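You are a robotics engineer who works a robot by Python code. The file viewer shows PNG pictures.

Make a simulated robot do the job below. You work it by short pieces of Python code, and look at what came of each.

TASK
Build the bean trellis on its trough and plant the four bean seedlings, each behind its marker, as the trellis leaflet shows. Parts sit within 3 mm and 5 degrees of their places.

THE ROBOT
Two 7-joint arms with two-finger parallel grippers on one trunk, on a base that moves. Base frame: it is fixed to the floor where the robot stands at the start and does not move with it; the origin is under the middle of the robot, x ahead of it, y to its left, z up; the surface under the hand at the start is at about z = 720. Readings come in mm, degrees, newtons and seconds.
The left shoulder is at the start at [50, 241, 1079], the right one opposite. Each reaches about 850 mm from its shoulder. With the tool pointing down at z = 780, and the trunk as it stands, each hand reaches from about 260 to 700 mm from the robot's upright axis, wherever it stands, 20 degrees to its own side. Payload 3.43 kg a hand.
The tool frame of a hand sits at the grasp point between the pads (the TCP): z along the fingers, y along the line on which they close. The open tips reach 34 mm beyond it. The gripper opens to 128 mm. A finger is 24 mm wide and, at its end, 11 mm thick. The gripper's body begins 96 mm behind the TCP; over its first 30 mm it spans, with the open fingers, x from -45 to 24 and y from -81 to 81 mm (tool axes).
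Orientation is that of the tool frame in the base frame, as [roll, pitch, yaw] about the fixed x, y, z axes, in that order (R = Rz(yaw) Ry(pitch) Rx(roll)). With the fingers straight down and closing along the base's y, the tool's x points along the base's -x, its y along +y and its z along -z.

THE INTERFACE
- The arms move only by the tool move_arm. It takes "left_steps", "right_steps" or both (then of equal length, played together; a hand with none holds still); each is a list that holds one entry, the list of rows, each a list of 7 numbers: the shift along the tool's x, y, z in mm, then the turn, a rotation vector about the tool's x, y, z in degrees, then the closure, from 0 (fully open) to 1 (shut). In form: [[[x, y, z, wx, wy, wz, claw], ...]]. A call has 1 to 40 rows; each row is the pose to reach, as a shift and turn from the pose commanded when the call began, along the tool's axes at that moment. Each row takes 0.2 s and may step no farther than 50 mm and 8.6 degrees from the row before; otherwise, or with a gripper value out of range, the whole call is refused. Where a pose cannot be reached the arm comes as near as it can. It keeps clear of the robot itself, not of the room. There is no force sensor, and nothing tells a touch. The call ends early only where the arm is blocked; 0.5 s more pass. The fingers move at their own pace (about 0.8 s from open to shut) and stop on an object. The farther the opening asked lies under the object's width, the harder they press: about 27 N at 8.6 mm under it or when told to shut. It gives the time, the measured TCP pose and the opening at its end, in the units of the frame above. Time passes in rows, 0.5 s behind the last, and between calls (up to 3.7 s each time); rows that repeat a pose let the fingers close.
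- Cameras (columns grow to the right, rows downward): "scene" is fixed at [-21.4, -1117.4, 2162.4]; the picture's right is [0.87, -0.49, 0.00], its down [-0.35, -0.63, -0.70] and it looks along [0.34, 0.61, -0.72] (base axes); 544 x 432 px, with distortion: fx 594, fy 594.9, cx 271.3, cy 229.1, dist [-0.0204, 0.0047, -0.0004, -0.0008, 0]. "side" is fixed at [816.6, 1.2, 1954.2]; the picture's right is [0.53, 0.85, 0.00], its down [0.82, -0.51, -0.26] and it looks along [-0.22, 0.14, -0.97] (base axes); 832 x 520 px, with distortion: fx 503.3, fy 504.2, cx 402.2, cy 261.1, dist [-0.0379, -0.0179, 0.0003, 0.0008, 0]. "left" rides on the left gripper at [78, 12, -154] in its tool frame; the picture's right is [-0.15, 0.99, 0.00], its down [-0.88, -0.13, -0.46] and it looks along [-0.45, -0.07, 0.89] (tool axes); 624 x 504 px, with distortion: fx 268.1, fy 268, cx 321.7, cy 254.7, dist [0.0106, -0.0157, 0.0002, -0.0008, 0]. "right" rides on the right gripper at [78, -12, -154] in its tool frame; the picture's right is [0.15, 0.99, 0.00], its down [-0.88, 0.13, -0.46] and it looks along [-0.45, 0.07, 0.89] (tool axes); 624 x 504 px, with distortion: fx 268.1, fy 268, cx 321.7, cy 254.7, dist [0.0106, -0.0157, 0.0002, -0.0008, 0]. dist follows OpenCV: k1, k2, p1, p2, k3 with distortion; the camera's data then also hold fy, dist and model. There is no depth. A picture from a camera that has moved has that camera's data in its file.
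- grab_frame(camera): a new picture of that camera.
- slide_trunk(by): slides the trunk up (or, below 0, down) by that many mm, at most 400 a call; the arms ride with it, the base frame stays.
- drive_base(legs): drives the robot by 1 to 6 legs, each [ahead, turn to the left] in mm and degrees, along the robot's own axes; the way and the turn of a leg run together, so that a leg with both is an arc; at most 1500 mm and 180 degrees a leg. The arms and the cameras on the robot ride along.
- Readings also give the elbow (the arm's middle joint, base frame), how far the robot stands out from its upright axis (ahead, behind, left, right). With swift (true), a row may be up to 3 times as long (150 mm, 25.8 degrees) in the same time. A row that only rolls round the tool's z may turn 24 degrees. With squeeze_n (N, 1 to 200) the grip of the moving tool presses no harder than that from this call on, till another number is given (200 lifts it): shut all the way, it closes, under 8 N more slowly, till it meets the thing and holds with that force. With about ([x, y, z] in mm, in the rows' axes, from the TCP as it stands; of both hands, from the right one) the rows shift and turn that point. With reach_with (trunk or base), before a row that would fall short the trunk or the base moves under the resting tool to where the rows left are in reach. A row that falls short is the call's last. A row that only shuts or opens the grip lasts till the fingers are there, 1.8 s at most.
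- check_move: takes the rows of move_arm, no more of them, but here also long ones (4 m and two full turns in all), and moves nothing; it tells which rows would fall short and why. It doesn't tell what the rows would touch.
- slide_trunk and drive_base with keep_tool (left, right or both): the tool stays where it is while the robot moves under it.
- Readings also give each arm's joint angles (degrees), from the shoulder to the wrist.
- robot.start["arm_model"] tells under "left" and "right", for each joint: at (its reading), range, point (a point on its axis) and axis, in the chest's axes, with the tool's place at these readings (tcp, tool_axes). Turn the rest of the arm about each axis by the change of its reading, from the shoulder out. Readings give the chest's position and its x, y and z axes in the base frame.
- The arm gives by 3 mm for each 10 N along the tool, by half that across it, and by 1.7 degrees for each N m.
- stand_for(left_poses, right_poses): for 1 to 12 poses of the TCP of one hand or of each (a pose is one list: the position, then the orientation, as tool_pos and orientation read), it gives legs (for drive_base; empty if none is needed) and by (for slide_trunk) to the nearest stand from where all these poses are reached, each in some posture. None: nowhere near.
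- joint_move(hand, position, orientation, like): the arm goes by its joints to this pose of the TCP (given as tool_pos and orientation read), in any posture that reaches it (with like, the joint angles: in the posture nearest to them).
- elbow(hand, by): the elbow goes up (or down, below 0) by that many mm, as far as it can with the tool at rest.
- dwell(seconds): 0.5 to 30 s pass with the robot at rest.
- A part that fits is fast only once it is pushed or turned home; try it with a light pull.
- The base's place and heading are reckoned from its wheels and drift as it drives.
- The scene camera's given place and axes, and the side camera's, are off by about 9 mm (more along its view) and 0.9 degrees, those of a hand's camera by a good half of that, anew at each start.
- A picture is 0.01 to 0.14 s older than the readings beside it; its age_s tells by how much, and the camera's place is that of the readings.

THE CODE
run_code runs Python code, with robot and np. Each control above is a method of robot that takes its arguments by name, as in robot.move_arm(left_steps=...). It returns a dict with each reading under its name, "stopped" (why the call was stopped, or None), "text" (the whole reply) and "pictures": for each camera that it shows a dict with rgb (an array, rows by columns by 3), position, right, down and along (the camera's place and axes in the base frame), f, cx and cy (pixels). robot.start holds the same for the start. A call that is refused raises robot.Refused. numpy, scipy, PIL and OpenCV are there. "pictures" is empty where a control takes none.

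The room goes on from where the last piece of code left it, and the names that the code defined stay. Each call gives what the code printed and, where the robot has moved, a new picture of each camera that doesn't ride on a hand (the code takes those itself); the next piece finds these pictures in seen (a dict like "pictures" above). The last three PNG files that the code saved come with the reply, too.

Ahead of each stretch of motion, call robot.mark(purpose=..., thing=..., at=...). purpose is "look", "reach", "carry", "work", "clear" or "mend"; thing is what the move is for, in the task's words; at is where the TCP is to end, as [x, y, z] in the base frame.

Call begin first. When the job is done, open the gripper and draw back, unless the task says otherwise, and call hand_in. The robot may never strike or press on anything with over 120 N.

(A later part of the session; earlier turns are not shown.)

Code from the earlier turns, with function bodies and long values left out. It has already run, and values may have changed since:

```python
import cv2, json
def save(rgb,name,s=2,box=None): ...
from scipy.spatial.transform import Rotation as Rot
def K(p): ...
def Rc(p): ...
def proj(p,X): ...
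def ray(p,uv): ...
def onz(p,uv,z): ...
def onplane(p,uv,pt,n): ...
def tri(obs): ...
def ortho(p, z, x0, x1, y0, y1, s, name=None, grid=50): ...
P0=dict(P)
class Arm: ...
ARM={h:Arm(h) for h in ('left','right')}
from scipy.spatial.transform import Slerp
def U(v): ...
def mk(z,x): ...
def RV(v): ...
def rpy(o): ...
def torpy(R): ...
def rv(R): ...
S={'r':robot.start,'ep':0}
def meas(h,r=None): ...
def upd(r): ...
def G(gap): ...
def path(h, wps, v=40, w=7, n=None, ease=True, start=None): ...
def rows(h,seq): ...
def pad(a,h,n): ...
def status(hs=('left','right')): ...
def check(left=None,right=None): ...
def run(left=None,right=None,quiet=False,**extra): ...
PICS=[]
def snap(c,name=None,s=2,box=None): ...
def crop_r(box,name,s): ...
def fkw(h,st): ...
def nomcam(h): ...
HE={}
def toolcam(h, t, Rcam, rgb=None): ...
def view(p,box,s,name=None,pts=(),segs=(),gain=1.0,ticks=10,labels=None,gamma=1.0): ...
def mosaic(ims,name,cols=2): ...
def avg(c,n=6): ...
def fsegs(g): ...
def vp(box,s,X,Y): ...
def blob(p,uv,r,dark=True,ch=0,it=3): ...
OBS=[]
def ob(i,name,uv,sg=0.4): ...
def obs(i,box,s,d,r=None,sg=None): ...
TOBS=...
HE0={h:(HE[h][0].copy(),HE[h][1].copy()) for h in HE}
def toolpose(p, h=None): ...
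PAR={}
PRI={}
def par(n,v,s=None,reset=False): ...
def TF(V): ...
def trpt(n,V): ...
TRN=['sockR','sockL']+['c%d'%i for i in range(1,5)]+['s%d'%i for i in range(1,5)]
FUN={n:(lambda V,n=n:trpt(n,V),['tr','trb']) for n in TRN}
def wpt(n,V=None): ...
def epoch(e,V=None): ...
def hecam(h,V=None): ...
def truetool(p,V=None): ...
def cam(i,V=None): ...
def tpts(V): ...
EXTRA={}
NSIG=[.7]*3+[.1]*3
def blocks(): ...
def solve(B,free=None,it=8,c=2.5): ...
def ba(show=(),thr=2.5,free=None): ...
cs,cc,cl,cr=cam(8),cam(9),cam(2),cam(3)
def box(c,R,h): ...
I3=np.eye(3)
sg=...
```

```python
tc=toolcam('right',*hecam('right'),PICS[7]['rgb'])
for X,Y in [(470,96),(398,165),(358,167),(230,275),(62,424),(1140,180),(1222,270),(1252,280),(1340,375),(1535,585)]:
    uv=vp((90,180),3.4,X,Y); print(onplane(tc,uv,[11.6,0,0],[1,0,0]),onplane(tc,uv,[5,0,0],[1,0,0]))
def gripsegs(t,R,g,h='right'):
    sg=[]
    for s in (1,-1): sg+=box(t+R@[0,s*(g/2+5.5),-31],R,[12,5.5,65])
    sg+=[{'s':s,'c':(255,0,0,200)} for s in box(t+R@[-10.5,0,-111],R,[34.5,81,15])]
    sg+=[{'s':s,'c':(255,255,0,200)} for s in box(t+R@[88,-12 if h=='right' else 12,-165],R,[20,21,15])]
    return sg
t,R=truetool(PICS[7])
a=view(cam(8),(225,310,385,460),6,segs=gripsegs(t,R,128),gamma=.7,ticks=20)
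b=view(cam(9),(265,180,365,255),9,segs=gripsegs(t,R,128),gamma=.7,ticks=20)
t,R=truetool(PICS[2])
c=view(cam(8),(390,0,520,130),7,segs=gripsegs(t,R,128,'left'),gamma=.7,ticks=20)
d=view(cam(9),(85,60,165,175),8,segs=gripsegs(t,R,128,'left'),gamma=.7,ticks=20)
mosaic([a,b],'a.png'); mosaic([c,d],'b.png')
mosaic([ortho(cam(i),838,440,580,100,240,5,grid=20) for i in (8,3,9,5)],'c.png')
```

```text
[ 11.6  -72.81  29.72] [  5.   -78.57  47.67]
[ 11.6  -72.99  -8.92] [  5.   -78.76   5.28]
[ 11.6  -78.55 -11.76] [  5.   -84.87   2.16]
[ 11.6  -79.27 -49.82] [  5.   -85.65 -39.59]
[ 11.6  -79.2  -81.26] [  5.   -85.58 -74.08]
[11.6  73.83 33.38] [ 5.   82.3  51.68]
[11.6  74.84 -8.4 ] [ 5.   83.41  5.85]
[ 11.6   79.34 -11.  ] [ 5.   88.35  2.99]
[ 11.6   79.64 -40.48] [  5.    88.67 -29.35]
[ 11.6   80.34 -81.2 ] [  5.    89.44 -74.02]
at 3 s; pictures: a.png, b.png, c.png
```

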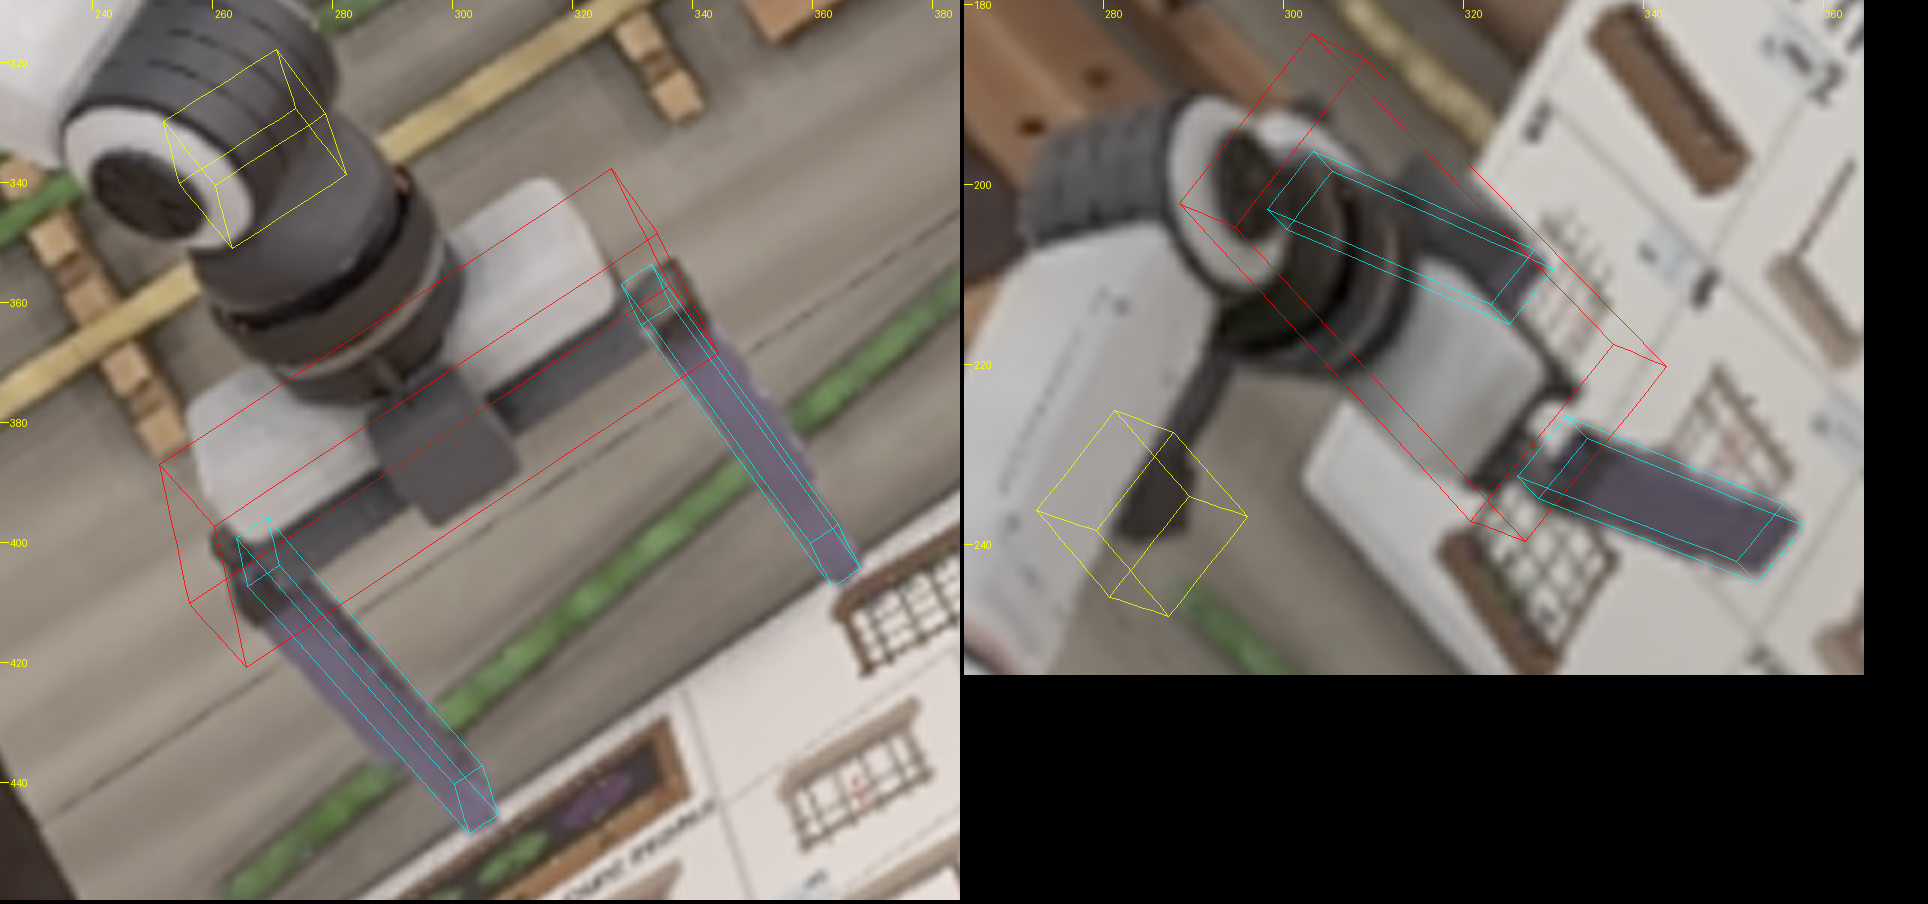

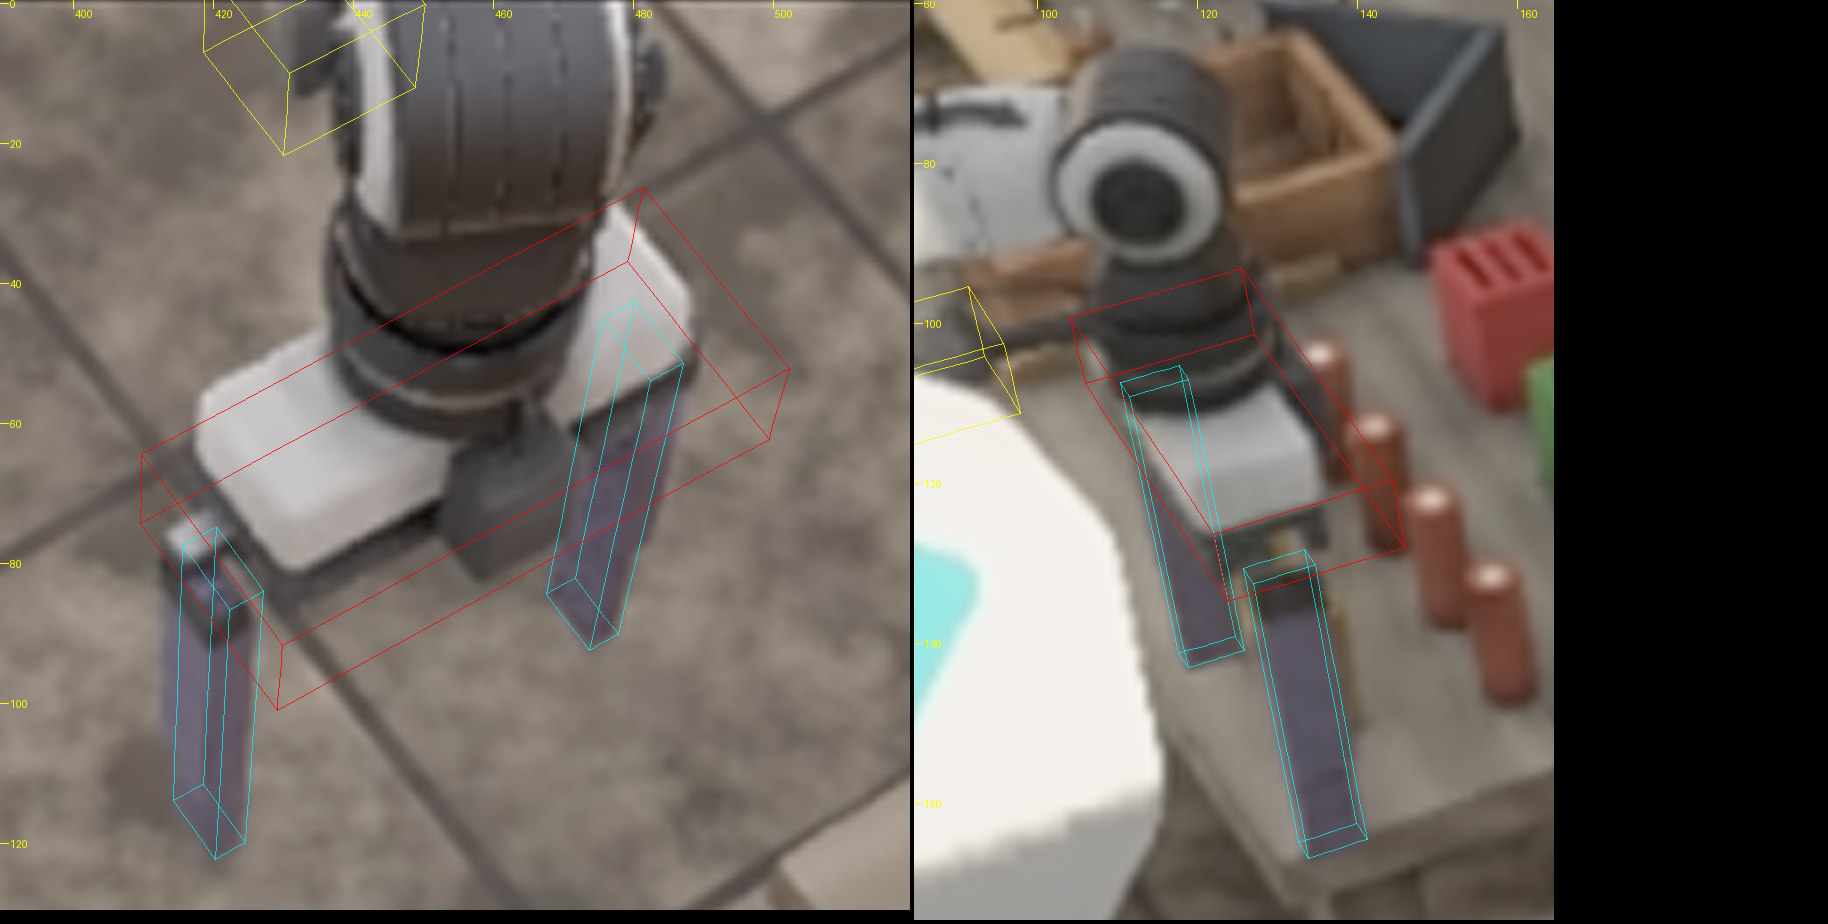

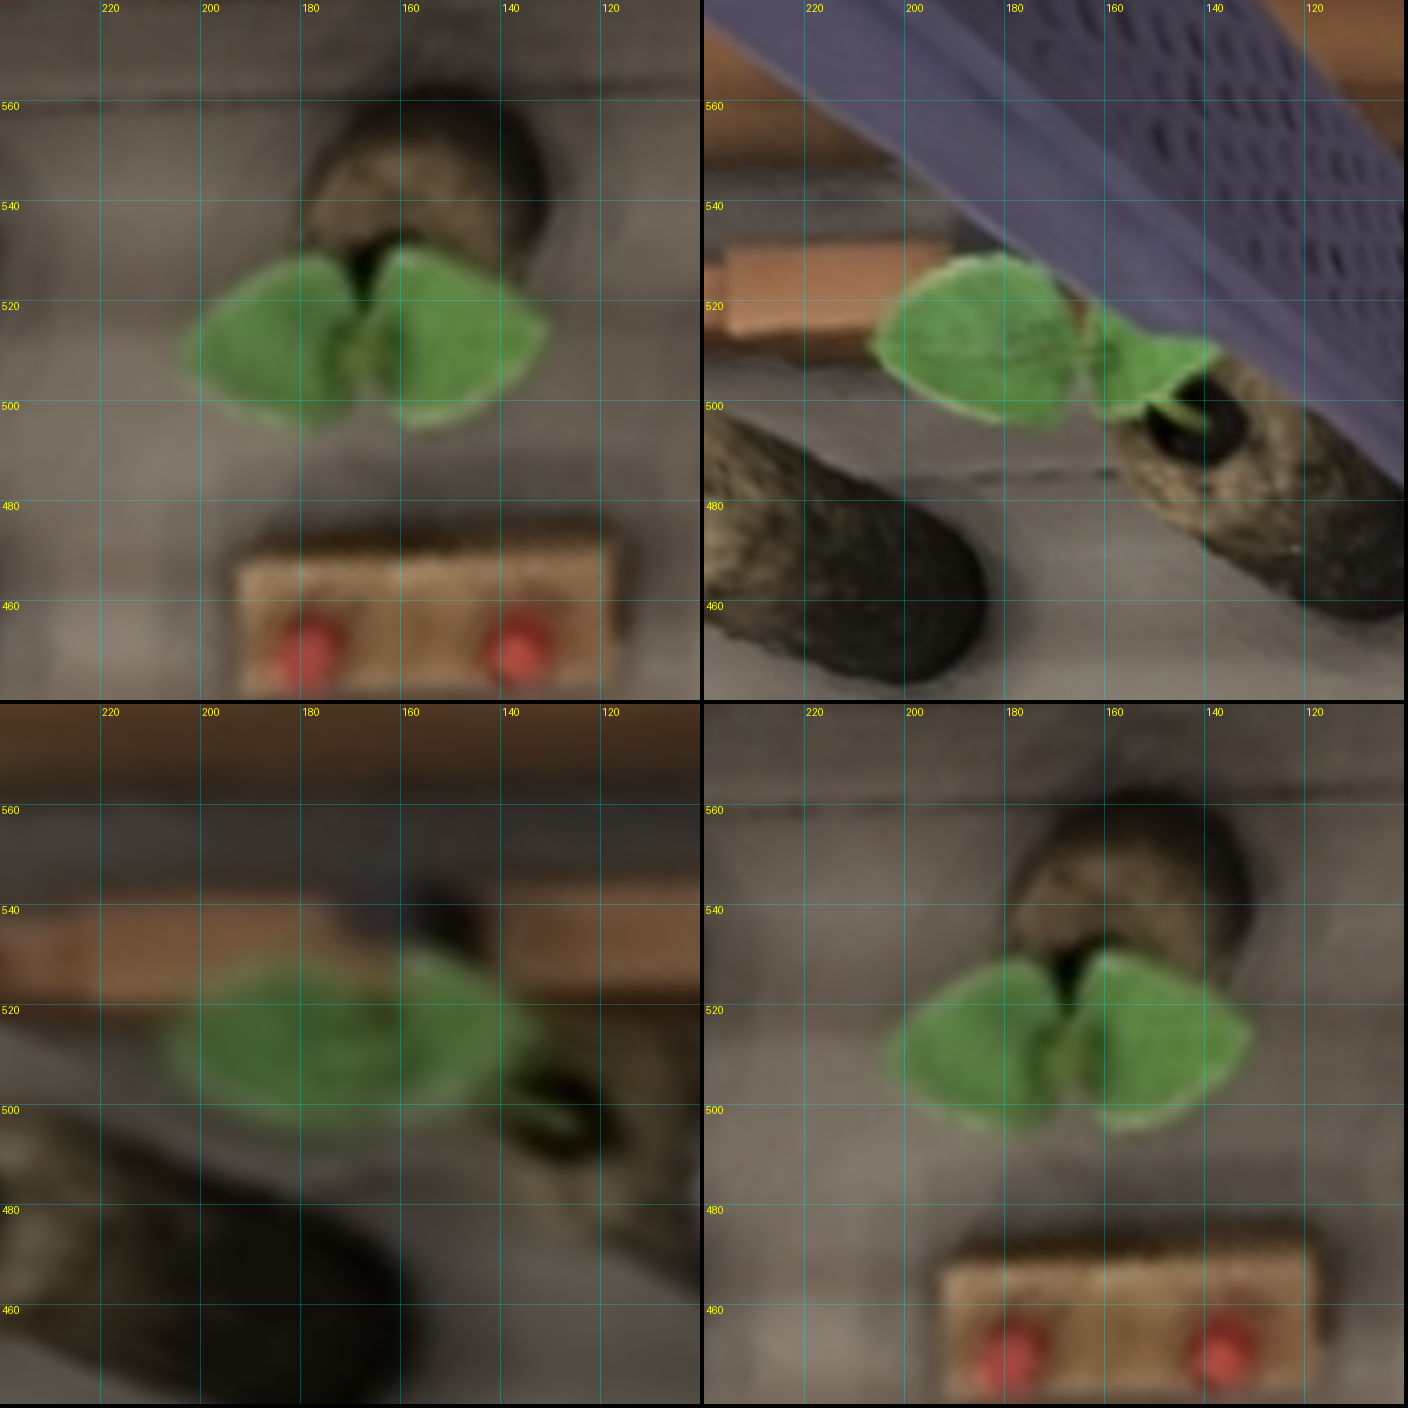

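```python
YAW=PAR['tr'][2]; RT=RV([0,0,YAW])
def sind(a): return np.sin(np.radians(a))
def cosd(a): return np.cos(np.radians(a))
def shoulder(h,base,zc):
    return np.array([base[0],base[1],zc])+RV([0,0,base[2]])@[50,241 if h=='left' else -241,0]
rng=np.random.default_rng(0)
def sols(h,p,R,base,zc,n=40,seeds=None):
    Rb=RV([0,0,base[2]]); o=np.array([base[0],base[1],zc]); A=ARM[h]; out=[]
    for k in range(n):
        q0=seeds[k] if seeds is not None else rng.uniform(A.rng[:,0],A.rng[:,1])
        q,e=A.ik(Rb.T@(np.array(p,float)-o),Rb.T@R,q0,it=50)
        if e<0.5:
            el=o+Rb@A.fk(q,True)[2][3]; m=np.minimum(q-A.rng[:,0],A.rng[:,1]-q).min(); out.append((m,q,el))
    out.sort(key=lambda x:-x[0]); return out
def showsols(nm,h,p,R,base,zc,k=3):
    s=sols(h,p,R,base,zc,24); w=np.array(p)-236*R[:,2]
    print(nm,'dist',np.linalg.norm(w-shoulder(h,base,zc)).round(),'n',len(s))
    for sgn in (1,-1):
        t=[x for x in s if x[1][5]*sgn>0]
        for m,q,el in t[:1]: print('     m %.0f'%m,q.round(),el.round())
base=(215,275,15)
def Rpick(sy,al): return RT@mk([0,sy*sind(al),-cosd(al)],[0,sy,0])   # camera toward sy*y, fingers lean that way
def Rup(al): return RT@mk([cosd(al),0,-sind(al)],[0,0,-1])
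for zc in (1079,1180):
    print('--- trunk',zc)
    showsols('A pick','left',[577,112,757],Rpick(-1,10),base,zc)
    showsols('A place','left',[707,526,865],Rup(10),base,zc)
    showsols('B pick','right',[871,295,754],Rpick(1,25),base,zc)
    showsols('B place','right',[720,136,900],Rup(25),base,zc)
    showsols('rail pick','right',[823,320,752],Rpick(1,5),base,zc)
    showsols('rail pick -','right',[823,320,752],Rpick(-1,-5),base,zc)
    showsols('rail top','right',[790,320,1150],Rpick(1,5),base,zc)
    showsols('Y2 pick','right',[925,330,742],RV([0,-40,0])@Rpick(1,0),base,zc)
    showsols('Y2 rack','right',[515,-165,760],Rpick(1,0),base,zc)
```

```text
--- trunk 1079
A pick dist 533.0 n 0
A place dist 324.0 n 8
     m 8 [  30.   42.  -59.  124.  156.   56. -108.] [275. 742. 873.]
     m 20 [  87.   40. -125.  124.  -21.  -74.  117.] [ 390.  766. 1056.]
B pick dist 577.0 n 16
     m 44 [ 74.  23. -76.  46. -85.  71. -59.] [ 625.   29. 1001.]
     m 44 [ 82.  23. -98.  46. 115. -63. 119.] [ 632.   30. 1036.]
B place dist 211.0 n 0
rail pick dist 562.0 n 10
     m 38 [  87.   15. -104.   54.  -80.   72.  -39.] [ 635.   76. 1057.]
     m 24 [  95.   11. -123.   54.  118.  -64.  138.] [ 634.   92. 1093.]
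rail pick - dist 562.0 n 8
     m 31 [  88.   14. -107.   54.  -78.   71.  141.] [ 635.   78. 1063.]
     m 31 [ 75.  15. -78.  54.  77. -84. -39.] [ 627.   73. 1005.]
rail top dist 608.0 n 8
     m 5 [ 127.   -3. -130.   20.  -35.  110.  -55.] [ 562.  154. 1255.]
     m 2 [ 129.   -5. -145.   20.  159. -108.  123.] [ 556.  159. 1260.]
Y2 pick dist 548.0 n 8
     m 16 [  68.   13.  -81.   60. -148.   66.  -19.] [615.  78. 969.]
     m 18 [ 45.  -5. -24.  60. -11. -72. 128.] [539. 147. 874.]
Y2 rack dist 302.0 n 16
     m 16 [ 79.   0. 102. 128. 106.  87. 153.] [ 624.  114. 1016.]
     m 16 [ 101.  128. -113.  128.   76.  -83.  106.] [ 226. -236. 1037.]
--- trunk 1180
A pick dist 559.0 n 0
A place dist 387.0 n 13
     m 16 [  76.   33. -131.  109.  148.   76.  -52.] [ 411.  737. 1104.]
     m 35 [ 42.  42. -87. 109. -42. -57. 102.] [ 307.  751. 1000.]
B pick dist 604.0 n 11
     m 23 [ 64.  12. -63.  25. -95.  67. -74.] [ 608.   84. 1053.]
     m 23 [ 70.  13. -94.  25. 115. -60. 105.] [ 617.   82. 1075.]
B place dist 266.0 n 5
     m 8 [  -8.   36.  -27.  136.  154.   71. -121.] [ 352. -117.  923.]
     m 8 [ -2.  43. -34. 136. -25. -75.  67.] [ 387. -141.  947.]
rail pick dist 587.0 n 8
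     m 32 [ 72.   9. -94.  40. -93.  69. -45.] [ 616.  103. 1082.]
     m 29 [ 60.   6. -58.  40.  54. -80. 130.] [ 595.  110. 1035.]
rail pick - dist 587.0 n 7
     m 32 [ 72.   9. -95.  40. -92.  68. 135.] [ 617.  104. 1084.]
     m 28 [ 59.   5. -54.  40.  50. -81. -51.] [ 591.  113. 1030.]
rail top dist 564.0 n 11
     m 24 [ 125.   11. -119.   53.  -47.   91.  -42.] [ 586.   82. 1347.]
     m 15 [ 129.    8. -132.   53.  144.  -87.  134.] [ 572.   94. 1365.]
Y2 pick dist 585.0 n 13
     m 27 [  70.    4. -111.   41. -134.   46.   -7.] [ 607.  126. 1069.]
     m 5 [ 42. -18.   5.  41. -38. -49. 122.] [507. 199. 973.]
Y2 rack dist 344.0 n 23
     m 25 [  78.  112. -122.  119. -110.   51.  -64.] [ 303. -255. 1190.]
     m 25 [ 78.   4. 122. 119. -63. -71. -28.] [ 624.   93. 1104.]
at 3 s; pictures: none, as the robot has not moved
```

```python
base=(245,250,0)
for zc in (1079,1220):
    print('--- trunk',zc)
    showsols('A pick','left',[577,112,757],Rpick(-1,10),base,zc)
    showsols('A place','left',[707,526,865],Rup(10),base,zc)
    showsols('B pick','right',[872,270,752],Rpick(1,33),base,zc)
    showsols('B place','right',[725,136,920],Rup(33),base,zc)
    showsols('rail pick','left',[823,320,752],Rpick(-1,5),base,zc)
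    showsols('rail top','left',[790,320,1150],Rpick(-1,5),base,zc)
    showsols('Y2 pick','right',[925,320,742],RV([0,-35,0])@Rpick(1,25),base,zc)
    showsols('Y2 rack','right',[515,-175,760],Rpick(1,25),base,zc)
```

```text
--- trunk 1079
A pick dist 448.0 n 7
     m 19 [  61.   -4.  -80.   93. -119.   93.    3.] [566. 448. 933.]
     m 3 [  37.  -14.  -58.   93.   31. -112.  164.] [481. 401. 847.]
A place dist 251.0 n 10
     m 5 [ -19.   43.  -13.  139.  152.   47. -118.] [240. 700. 856.]
     m 5 [ 33.  73. -76. 139. -36. -69. 101.] [357. 783. 991.]
B pick dist 610.0 n 12
     m 14 [ 75.  -5. -74.  16. -78.  72. -79.] [ 593.   54. 1006.]
     m 9 [ 69. -14.  11.  16.  17. -82.  95.] [584.  82. 991.]
B place dist 264.0 n 10
     m 8 [ 119.   29. -125.  136. -144.   78.  -60.] [ 545. -126. 1206.]
     m 8 [  29.   14.  -39.  136.   -6. -105.   38.] [457. -54. 821.]
rail pick dist 556.0 n 10
     m 34 [  87.   11. -104.   57.  -81.   73.  -44.] [ 602.  533. 1057.]
     m 27 [ 71.  11. -71.  57.  70. -88. 134.] [589. 530. 985.]
rail top dist 601.0 n 4
     m 7 [ 133.   -6. -140.   29.  -21.  105.  -63.] [ 530.  448. 1278.]
     m 5 [ 127.   -1. -111.   29.  131. -110.  124.] [ 546.  466. 1260.]
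Y2 pick dist 575.0 n 10
     m 22 [  84.   -1. -117.   47.  -87.   25.  -44.] [ 602.   32. 1037.]
     m 21 [ 60.  -2. -60.  47.  47. -48. 122.] [569.  34. 934.]
Y2 rack dist 376.0 n 16
     m 32 [ 52. 104. -80. 112. -63.  62. -96.] [ 254. -297. 1116.]
     m 32 [ 56. 104. -83. 112. 116. -63.  84.] [ 251. -297. 1111.]
--- trunk 1220
A pick dist 496.0 n 5
     m 4 [ 40.  -5. -77.  79.  40. -84. 168.] [495. 443. 987.]
A place dist 363.0 n 11
     m 29 [-24.  27. -13. 115. 118.  24. -97.] [198. 626. 957.]
     m 29 [-26.  10.  -1. 115. -33. -10.  42.] [177. 544. 938.]
B pick dist 654.0 n 0
B place dist 313.0 n 8
     m 18 [ 10.  22. -44. 126. -18. -78.  48.] [361. -93. 934.]
rail pick dist 596.0 n 10
     m 23 [  75.   -0. -120.   34.  -68.   58.  -57.] [ 591.  472. 1128.]
     m 25 [ 68.   2. -96.  33.  87. -65. 124.] [ 582.  481. 1101.]
rail top dist 543.0 n 2
     m 14 [ 106.   15.  -86.   62.  104. -101.  142.] [ 588.  549. 1307.]
Y2 pick dist 629.0 n 0
Y2 rack dist 437.0 n 19
     m 48 [ -11.   86.  -34.   96.  -67.   47. -104.] [ 305. -300. 1185.]
     m 48 [  7.  87. -54.  96. 115. -45.  75.] [ 311. -300. 1190.]
at 3 s; pictures: none, as the robot has not moved
```

```python
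import time
def best(h,p,R,base,zc,n=10):
    s=[x for x in sols(h,p,R,base,zc,n) if x[2][2]>930]
    return s[0][0] if s else -1
T1=[('Apick',[577,112,757],Rpick(-1,10)),('AplL',[707,526,865],Rup(10)),('AplL+',[707,526,940],Rup(10)),('Bpick',[872,295,752],Rpick(1,28)),('BplR',[725,136,910],Rup(28)),('BplR+',[725,136,980],Rup(28)),
    ('rail',[823,320,752],Rpick(-1,0)),('railtop',[790,320,1150],Rpick(-1,0)),('Y2',[930,330,745],RV([0,-25,0])@Rpick(-1,0)),('Y2rack',[515,-100,765],Rpick(-1,30))]
t0=time.time()
for base in [(235,70,-10),(215,100,-20),(200,60,-20),(190,120,-30),(240,20,-5)]:
    print(base,shoulder('left',base,0),shoulder('right',base,0))
    for zc in (1100,1200):
        print('   ',zc,' '.join('%s:%.0f'%(n,best('left',p,R,base,zc)) for n,p,R in T1))
print(time.time()-t0)
```

```text
(235, 70, -10) [326.09 298.66   0.  ] [ 242.39 -176.02    0.  ]
    1100 Apick:17 AplL:6 AplL+:13 Bpick:29 BplR:5 BplR+:-1 rail:36 railtop:4 Y2:48 Y2rack:29
    1200 Apick:-1 AplL:15 AplL+:22 Bpick:14 BplR:18 BplR+:10 rail:37 railtop:20 Y2:42 Y2rack:5
(215, 100, -20) [344.41 309.36   0.  ] [ 179.56 -143.57    0.  ]
    1100 Apick:15 AplL:18 AplL+:3 Bpick:12 BplR:7 BplR+:5 rail:35 railtop:5 Y2:49 Y2rack:29
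    1200 Apick:10 AplL:20 AplL+:22 Bpick:32 BplR:9 BplR+:4 rail:44 railtop:12 Y2:49 Y2rack:14
(200, 60, -20) [329.41 269.36   0.  ] [ 164.56 -183.57    0.  ]
    1100 Apick:6 AplL:16 AplL+:14 Bpick:21 BplR:4 BplR+:-1 rail:38 railtop:7 Y2:39 Y2rack:23
    1200 Apick:25 AplL:30 AplL+:22 Bpick:26 BplR:14 BplR+:6 rail:34 railtop:15 Y2:36 Y2rack:24
(190, 120, -30) [353.8  303.71   0.  ] [ 112.8  -113.71    0.  ]
    1100 Apick:13 AplL:16 AplL+:10 Bpick:21 BplR:2 BplR+:2 rail:37 railtop:9 Y2:49 Y2rack:22
    1200 Apick:24 AplL:9 AplL+:17 Bpick:25 BplR:15 BplR+:-1 rail:41 railtop:22 Y2:21 Y2rack:29
(240, 20, -5) [310.81 255.73   0.  ] [ 268.81 -224.44    0.  ]
    1100 Apick:2 AplL:16 AplL+:21 Bpick:24 BplR:3 BplR+:3 rail:39 railtop:2 Y2:13 Y2rack:24
    1200 Apick:27 AplL:8 AplL+:18 Bpick:-1 BplR:15 BplR+:8 rail:36 railtop:9 Y2:30 Y2rack:21
39.4811577796936
at 3 s; pictures: none, as the robot has not moved
```

```python
from scipy.ndimage import map_coordinates, gaussian_filter1d
LUM=np.array([.3,.55,.15]); ORG=np.array([1,0,-1.]); GRN=np.array([-.5,1,-.5]); RED=np.array([1,-.7,-.3])
def edge(p,A,B,w=2.5,ch=LUM,pol=0,n=None,minstr=2.0,along=2.0,inside=None):
    # returns list of (t, uv, normal, strength) found near projected segment A-B. pol +1: 'inside' side brighter
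    A=np.asarray(A,float); B=np.asarray(B,float); img=np.asarray(p['rgb']).astype(np.float32)@ch.astype(np.float32)
    e=proj(p,[A,B]); L=np.linalg.norm(e[1]-e[0]); n=n or int(np.clip(L/5,1,14)); out=[]
    for t in (np.arange(n)+.5)/n:
        X=A+(B-A)*t; uv=proj(p,X); d=U(proj(p,X+(B-A)*1e-3)-uv); nn=np.array([-d[1],d[0]])
        if inside is not None and (proj(p,X+np.asarray(inside,float))-uv)@nn<0: nn=-nn
        if not(3<uv[0]<img.shape[1]-4 and 3<uv[1]<img.shape[0]-4): continue
        s=np.arange(-w-2,w+2.01,.25); al=np.linspace(-1,1,5)*min(along,L/n/2)
        q=uv+s[:,None,None]*nn+al[None,:,None]*d
        v=map_coordinates(img,[q[...,1],q[...,0]],order=3,mode='nearest',prefilter=False).mean(1)
        g=np.gradient(gaussian_filter1d(v,1),.25); g=g*pol if pol else np.abs(g)
        m=np.abs(s)<=w; k=np.argmax(np.where(m,g,-1e9))
        if g[k]<minstr or abs(s[k])>=w-.01: continue
        dk=.5*(g[k-1]-g[k+1])/(g[k-1]-2*g[k]+g[k+1]-1e-9)
        out.append((t,uv+nn*(s[k]+.25*dk),nn,g[k]))
    return out
def postsegs(o,R,L=361,sh=324,w=22,tw=16):
    # post frame: origin at foot centre, z up the post, -x the hook face
    return box(o+R@[0,0,sh/2],R,[w/2,w/2,sh/2])+box(o+R@[0,0,(sh+L)/2],R,[tw/2,tw/2,(L-sh)/2])
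c4,c8,c3,c2=cam(4),cam(8),cam(3),cam(2)
zt=736.7
a1=tri([(c4,vp((380,30),6,222,199)),(c8,vp((340,120),4.5,40,857)),(c3,vp((330,0),3.6,27,902))]); a2=tri([(c4,vp((380,30),6,187,322)),(c8,vp((340,120),4.5,62,889)),(c3,vp((330,0),3.6,21,935))])
print(a1,a2)
def lying(foot,yaw,sy):
    R=RV([0,0,yaw])@np.column_stack([[0,0,-1],np.cross([0,sy,0],[0,0,-1]),[0,sy,0]]); return np.array(foot,float),R
oA,RA=lying([580.3,-3,725.7],1.68,1)
oB,RB=lying([866.6,437,725.7],1.68,-1)
sg=postsegs(oA,RA)+postsegs(oB,RB)
view(c4,(380,30,624,300),5,'a.png',segs=sg,ticks=20,gamma=.8)
mosaic([ortho(c8,736.7,550,600,300,380,8,grid=10),ortho(c8,736.7,555,605,-30,50,8,grid=10),ortho(c3,736.7,550,600,300,380,8,grid=10),ortho(c4,736.7,555,605,-30,50,8,grid=10),ortho(c4,798.3,725,775,105,185,8,grid=10),ortho(c8,798.3,725,775,105,185,8,grid=10)],'b.png')
```

```text
(array([571.55,  -6.01, 734.89]), [array([-0. , -0.6]), array([ 0.4, -0.3]), array([-0.6,  0.3])]) (array([592.57,  -4.7 , 733.34]), [array([-0.6, -1.6]), array([ 0.4, -0.4]), array([-0.1,  0.9])])
at 3 s; pictures: a.png, b.png
```

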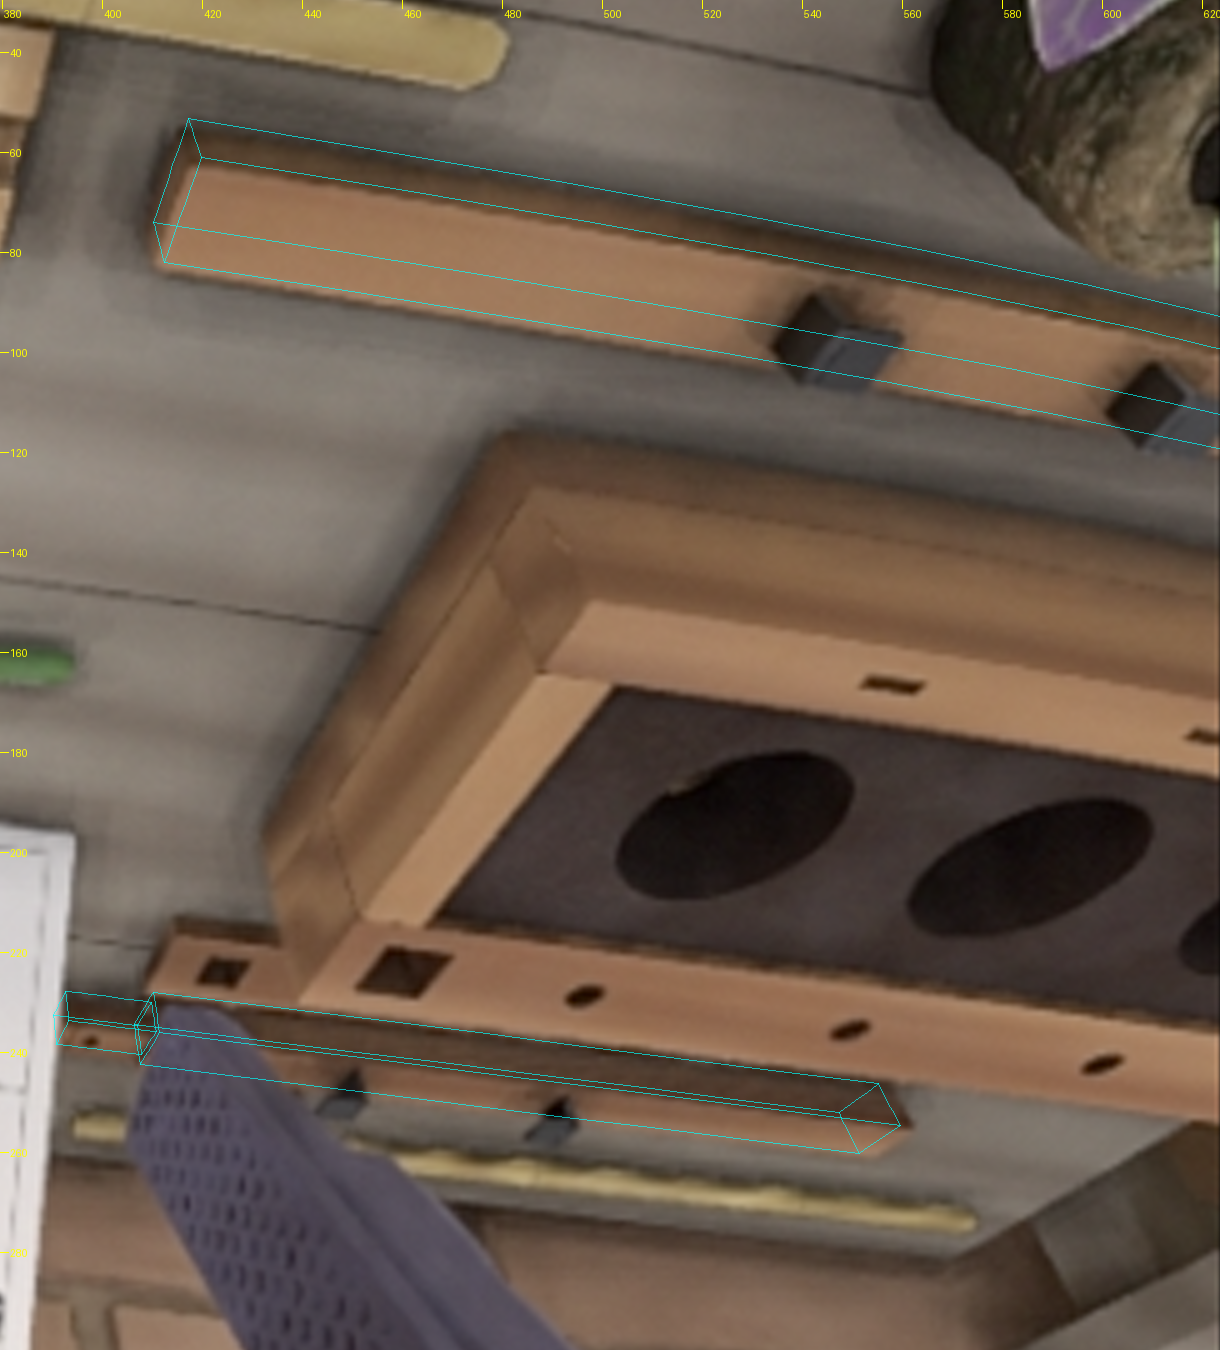

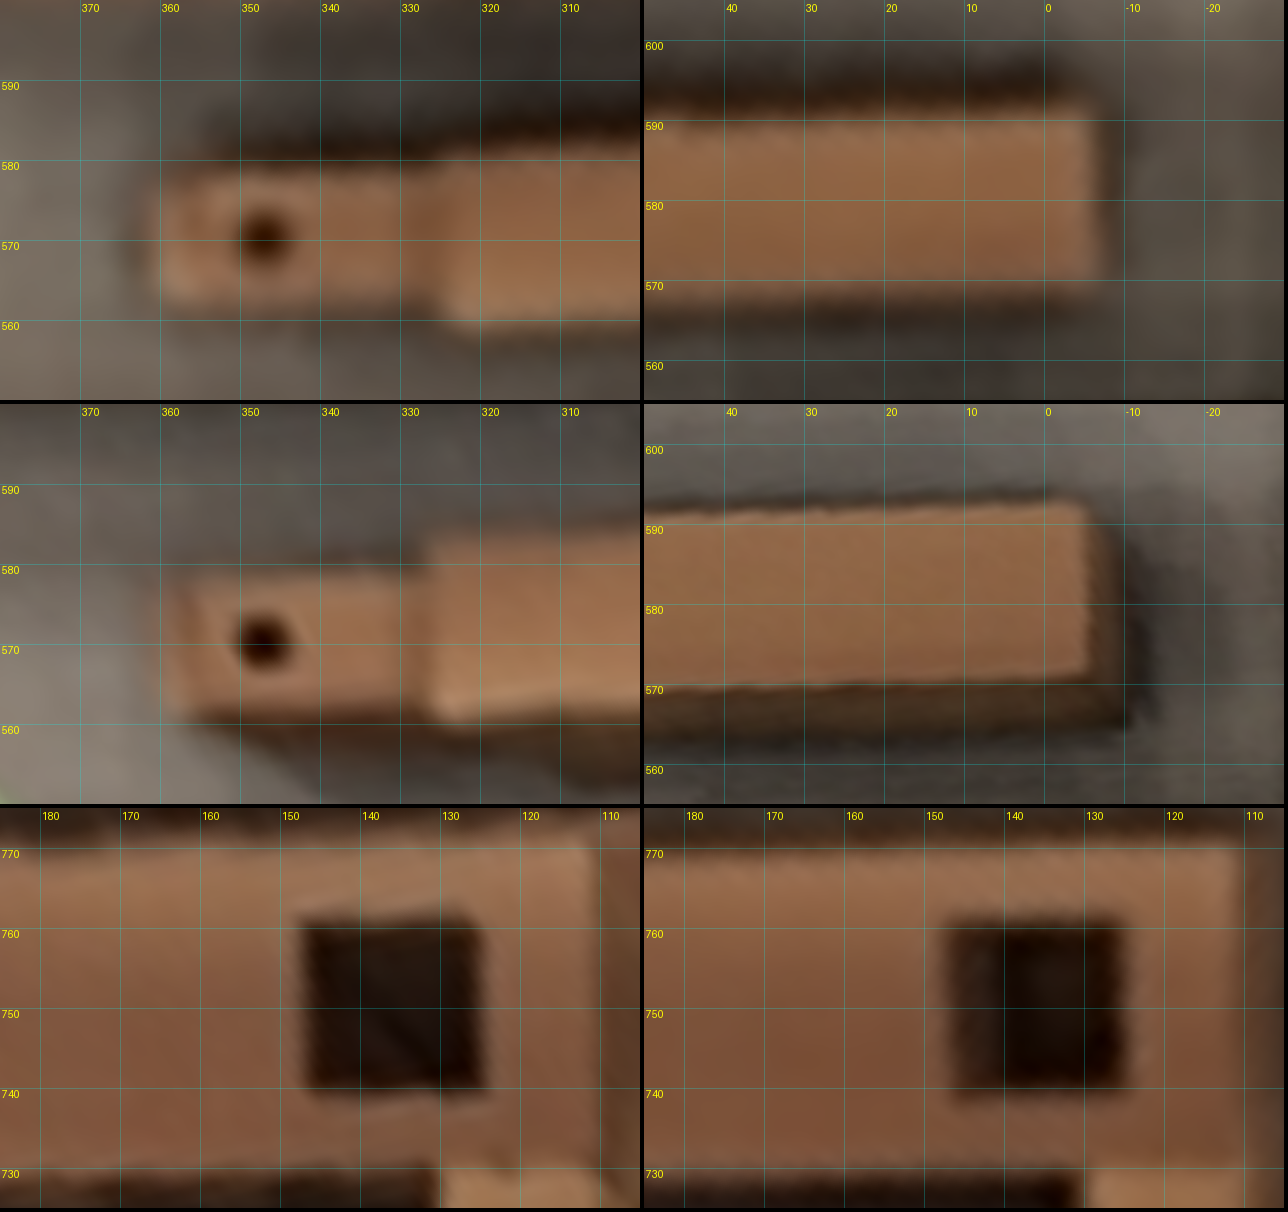

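```python
def snapa(c,n=5,name=None,s=2,box=None):
    p=snap(c); p['rgb']=(p['rgb'].astype(np.float32)+avg(c,n-1)*(n-1))/n
    if name: save(p['rgb'],name,s,box)
    return p
R1=RV([0,0,35])@mk([0.08,0,-1],[-1,0,0])
RAp=Rpick(-1,10)
gA=np.array([577.5,102,757.])
preA=gA+[0,8,125]
s1=path('left',[([535,285,985],R1,G(100))])
s2=path('left',[(preA,RAp,G(60))],start=s1[-1])
s3=path('left',[(gA,RAp,G(40))],start=s2[-1])
check(left=s1+s2+s3)
robot.mark(purpose='reach',thing='front post',at=gA.tolist())
run(left=s1)
p=snapa('left',name='a.png'); print(p['id'])
```

```text
left hand would fall short: row 12, 13, 14, 15, 16, 17, 18, 19, 20, 21, 22 (row 12: joint 1, 2 at its end (1 is at the shoulder); short by 25.0 mm and 7.0 degrees; another posture of the arm reaches the last pose; with reach_with the robot looks for a place from which the rows are in reach)
left tcp [535.6 283.9 985.2] err [ 0.6 -1.1  0.2] rot err [-0.1, 0.14, -0.1] gap 104.4 q [-48.2, 144.1, 48.2, 80.4, 120.8, -81.8, 65.6] elb [258.1, 410.8, 1241.5]
t 5.6 chest [-0.3, -0.1, 1078.1] base [1.3, -0.5, -0.0]
10
at 6 s; pictures: scene, side, a.png
```

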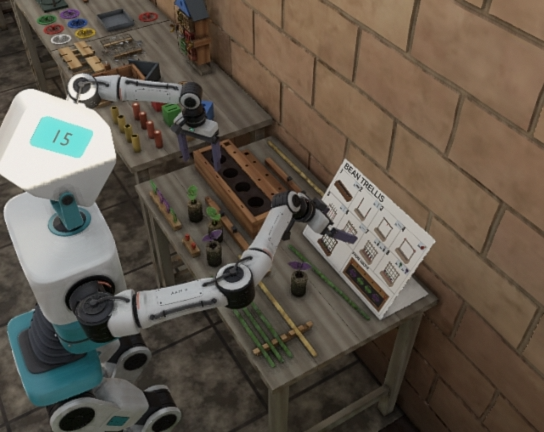

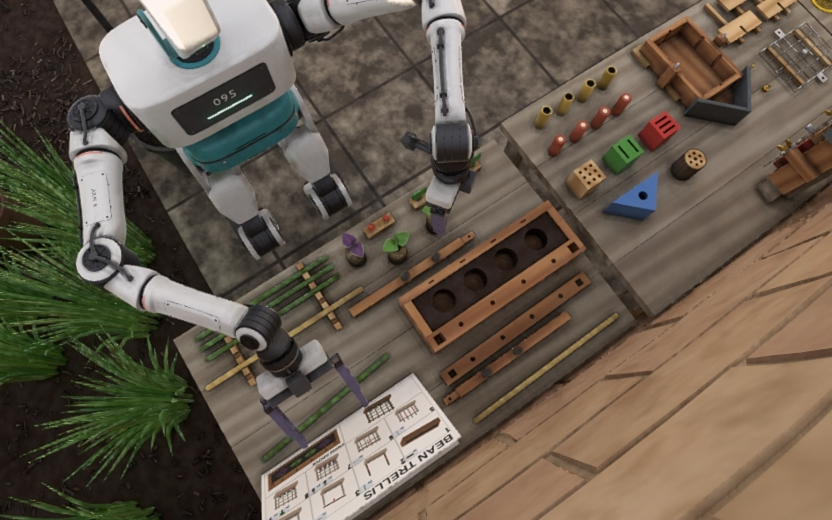

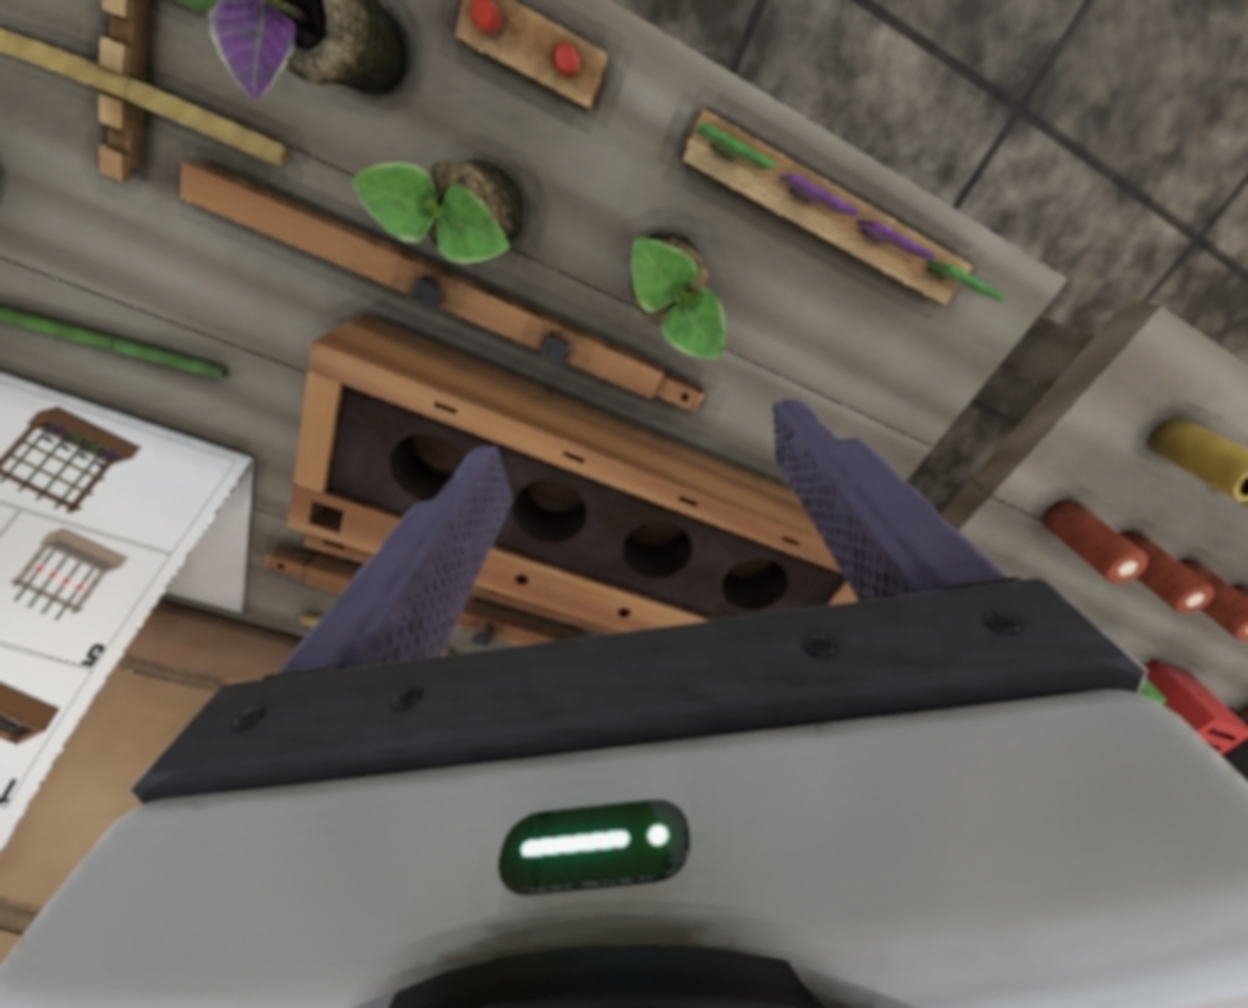

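```python
def basepose():
    st=S['r']; return np.array(st['chest position']),np.array(st['chest axes']).T
def track(h,seq,q,o=None,Rb=None,center=3.0):
    A=ARM[h]
    if o is None: o,Rb=basepose()
    mid=A.rng.mean(1); half=(A.rng[:,1]-A.rng[:,0])/2; out=[]
    for p,R,g in seq:
        pl=Rb.T@(np.asarray(p)-o); Rl=Rb.T@R
        q,e=A.ik(pl,Rl,q)
        if center:
            pp,RR,pts,axs=A.fk(q,True); J=np.r_[np.cross(axs,pp-pts).T,200*axs.T]; nv=np.linalg.svd(J)[2][-1]
            f=lambda q:np.sum(1/np.maximum(np.minimum(q-A.rng[:,0],A.rng[:,1]-q),.5)**2)
            k=min((-1,0,1),key=lambda k:f(q+k*center*nv)); q,e=A.ik(pl,Rl,q+k*center*nv)
        out.append((q.copy(),e,o+Rb@A.fk(q,True)[2][3],np.minimum(q-A.rng[:,0],A.rng[:,1]-q).min()))
    return out
def summ(tr,every=6):
    print('  max err %.1f min margin %.0f min elbow z %.0f'%(max(t[1] for t in tr),min(t[3] for t in tr),min(t[2][2] for t in tr)))
    if every:
        for t in tr[::every]+[tr[-1]]: print('     ',t[0].round(),t[2].round(),'%.1f'%t[1])
hiA=np.array([575,135,950.])
st=(hiA,RAp,G(60))
a=path('left',[(gA,RAp,0)],start=st)
Rmid=Slerp([0,1],Rot.from_matrix([RAp,Rup(10)]))(0.35).as_matrix()
b=path('left',[(gA+[0,0,150],RAp,0),([610,260,1000],Rmid,0),([700,520,960],Rup(10),0),([707,526,850],Rup(10),0)],start=a[-1])
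o,Rb=basepose(); seen_=[]
for m,q,el in sols('left',hiA,RAp,(0,0,0),1079,40):
    if any(np.abs(q-x).max()<35 for x in seen_): continue
    seen_.append(q); print(q.round(),el.round()); summ(track('left',a+b,q),0)
c10=cam(10)
names=[n[2:] for n in PAR if n.startswith('p_')]+TRN
view(c10,(0,0,624,340),2.5,'a.png',pts=[wpt(n) for n in names],labels=names,ticks=20)
```

```text
[ 111.   23. -109.   64.  -60.   83.  -51.] [ 325.  345. 1179.]
  max err 0.2 min margin 3 min elbow z 951
[ 87.  22. -63.  64. -97. 105. -46.] [ 345.  339. 1074.]
  max err 0.2 min margin 3 min elbow z 951
[  85.   20.  -58.   64.   80. -108.  133.] [ 346.  333. 1064.]
  max err 0.2 min margin 10 min elbow z 951
at 6 s; pictures: a.png
```

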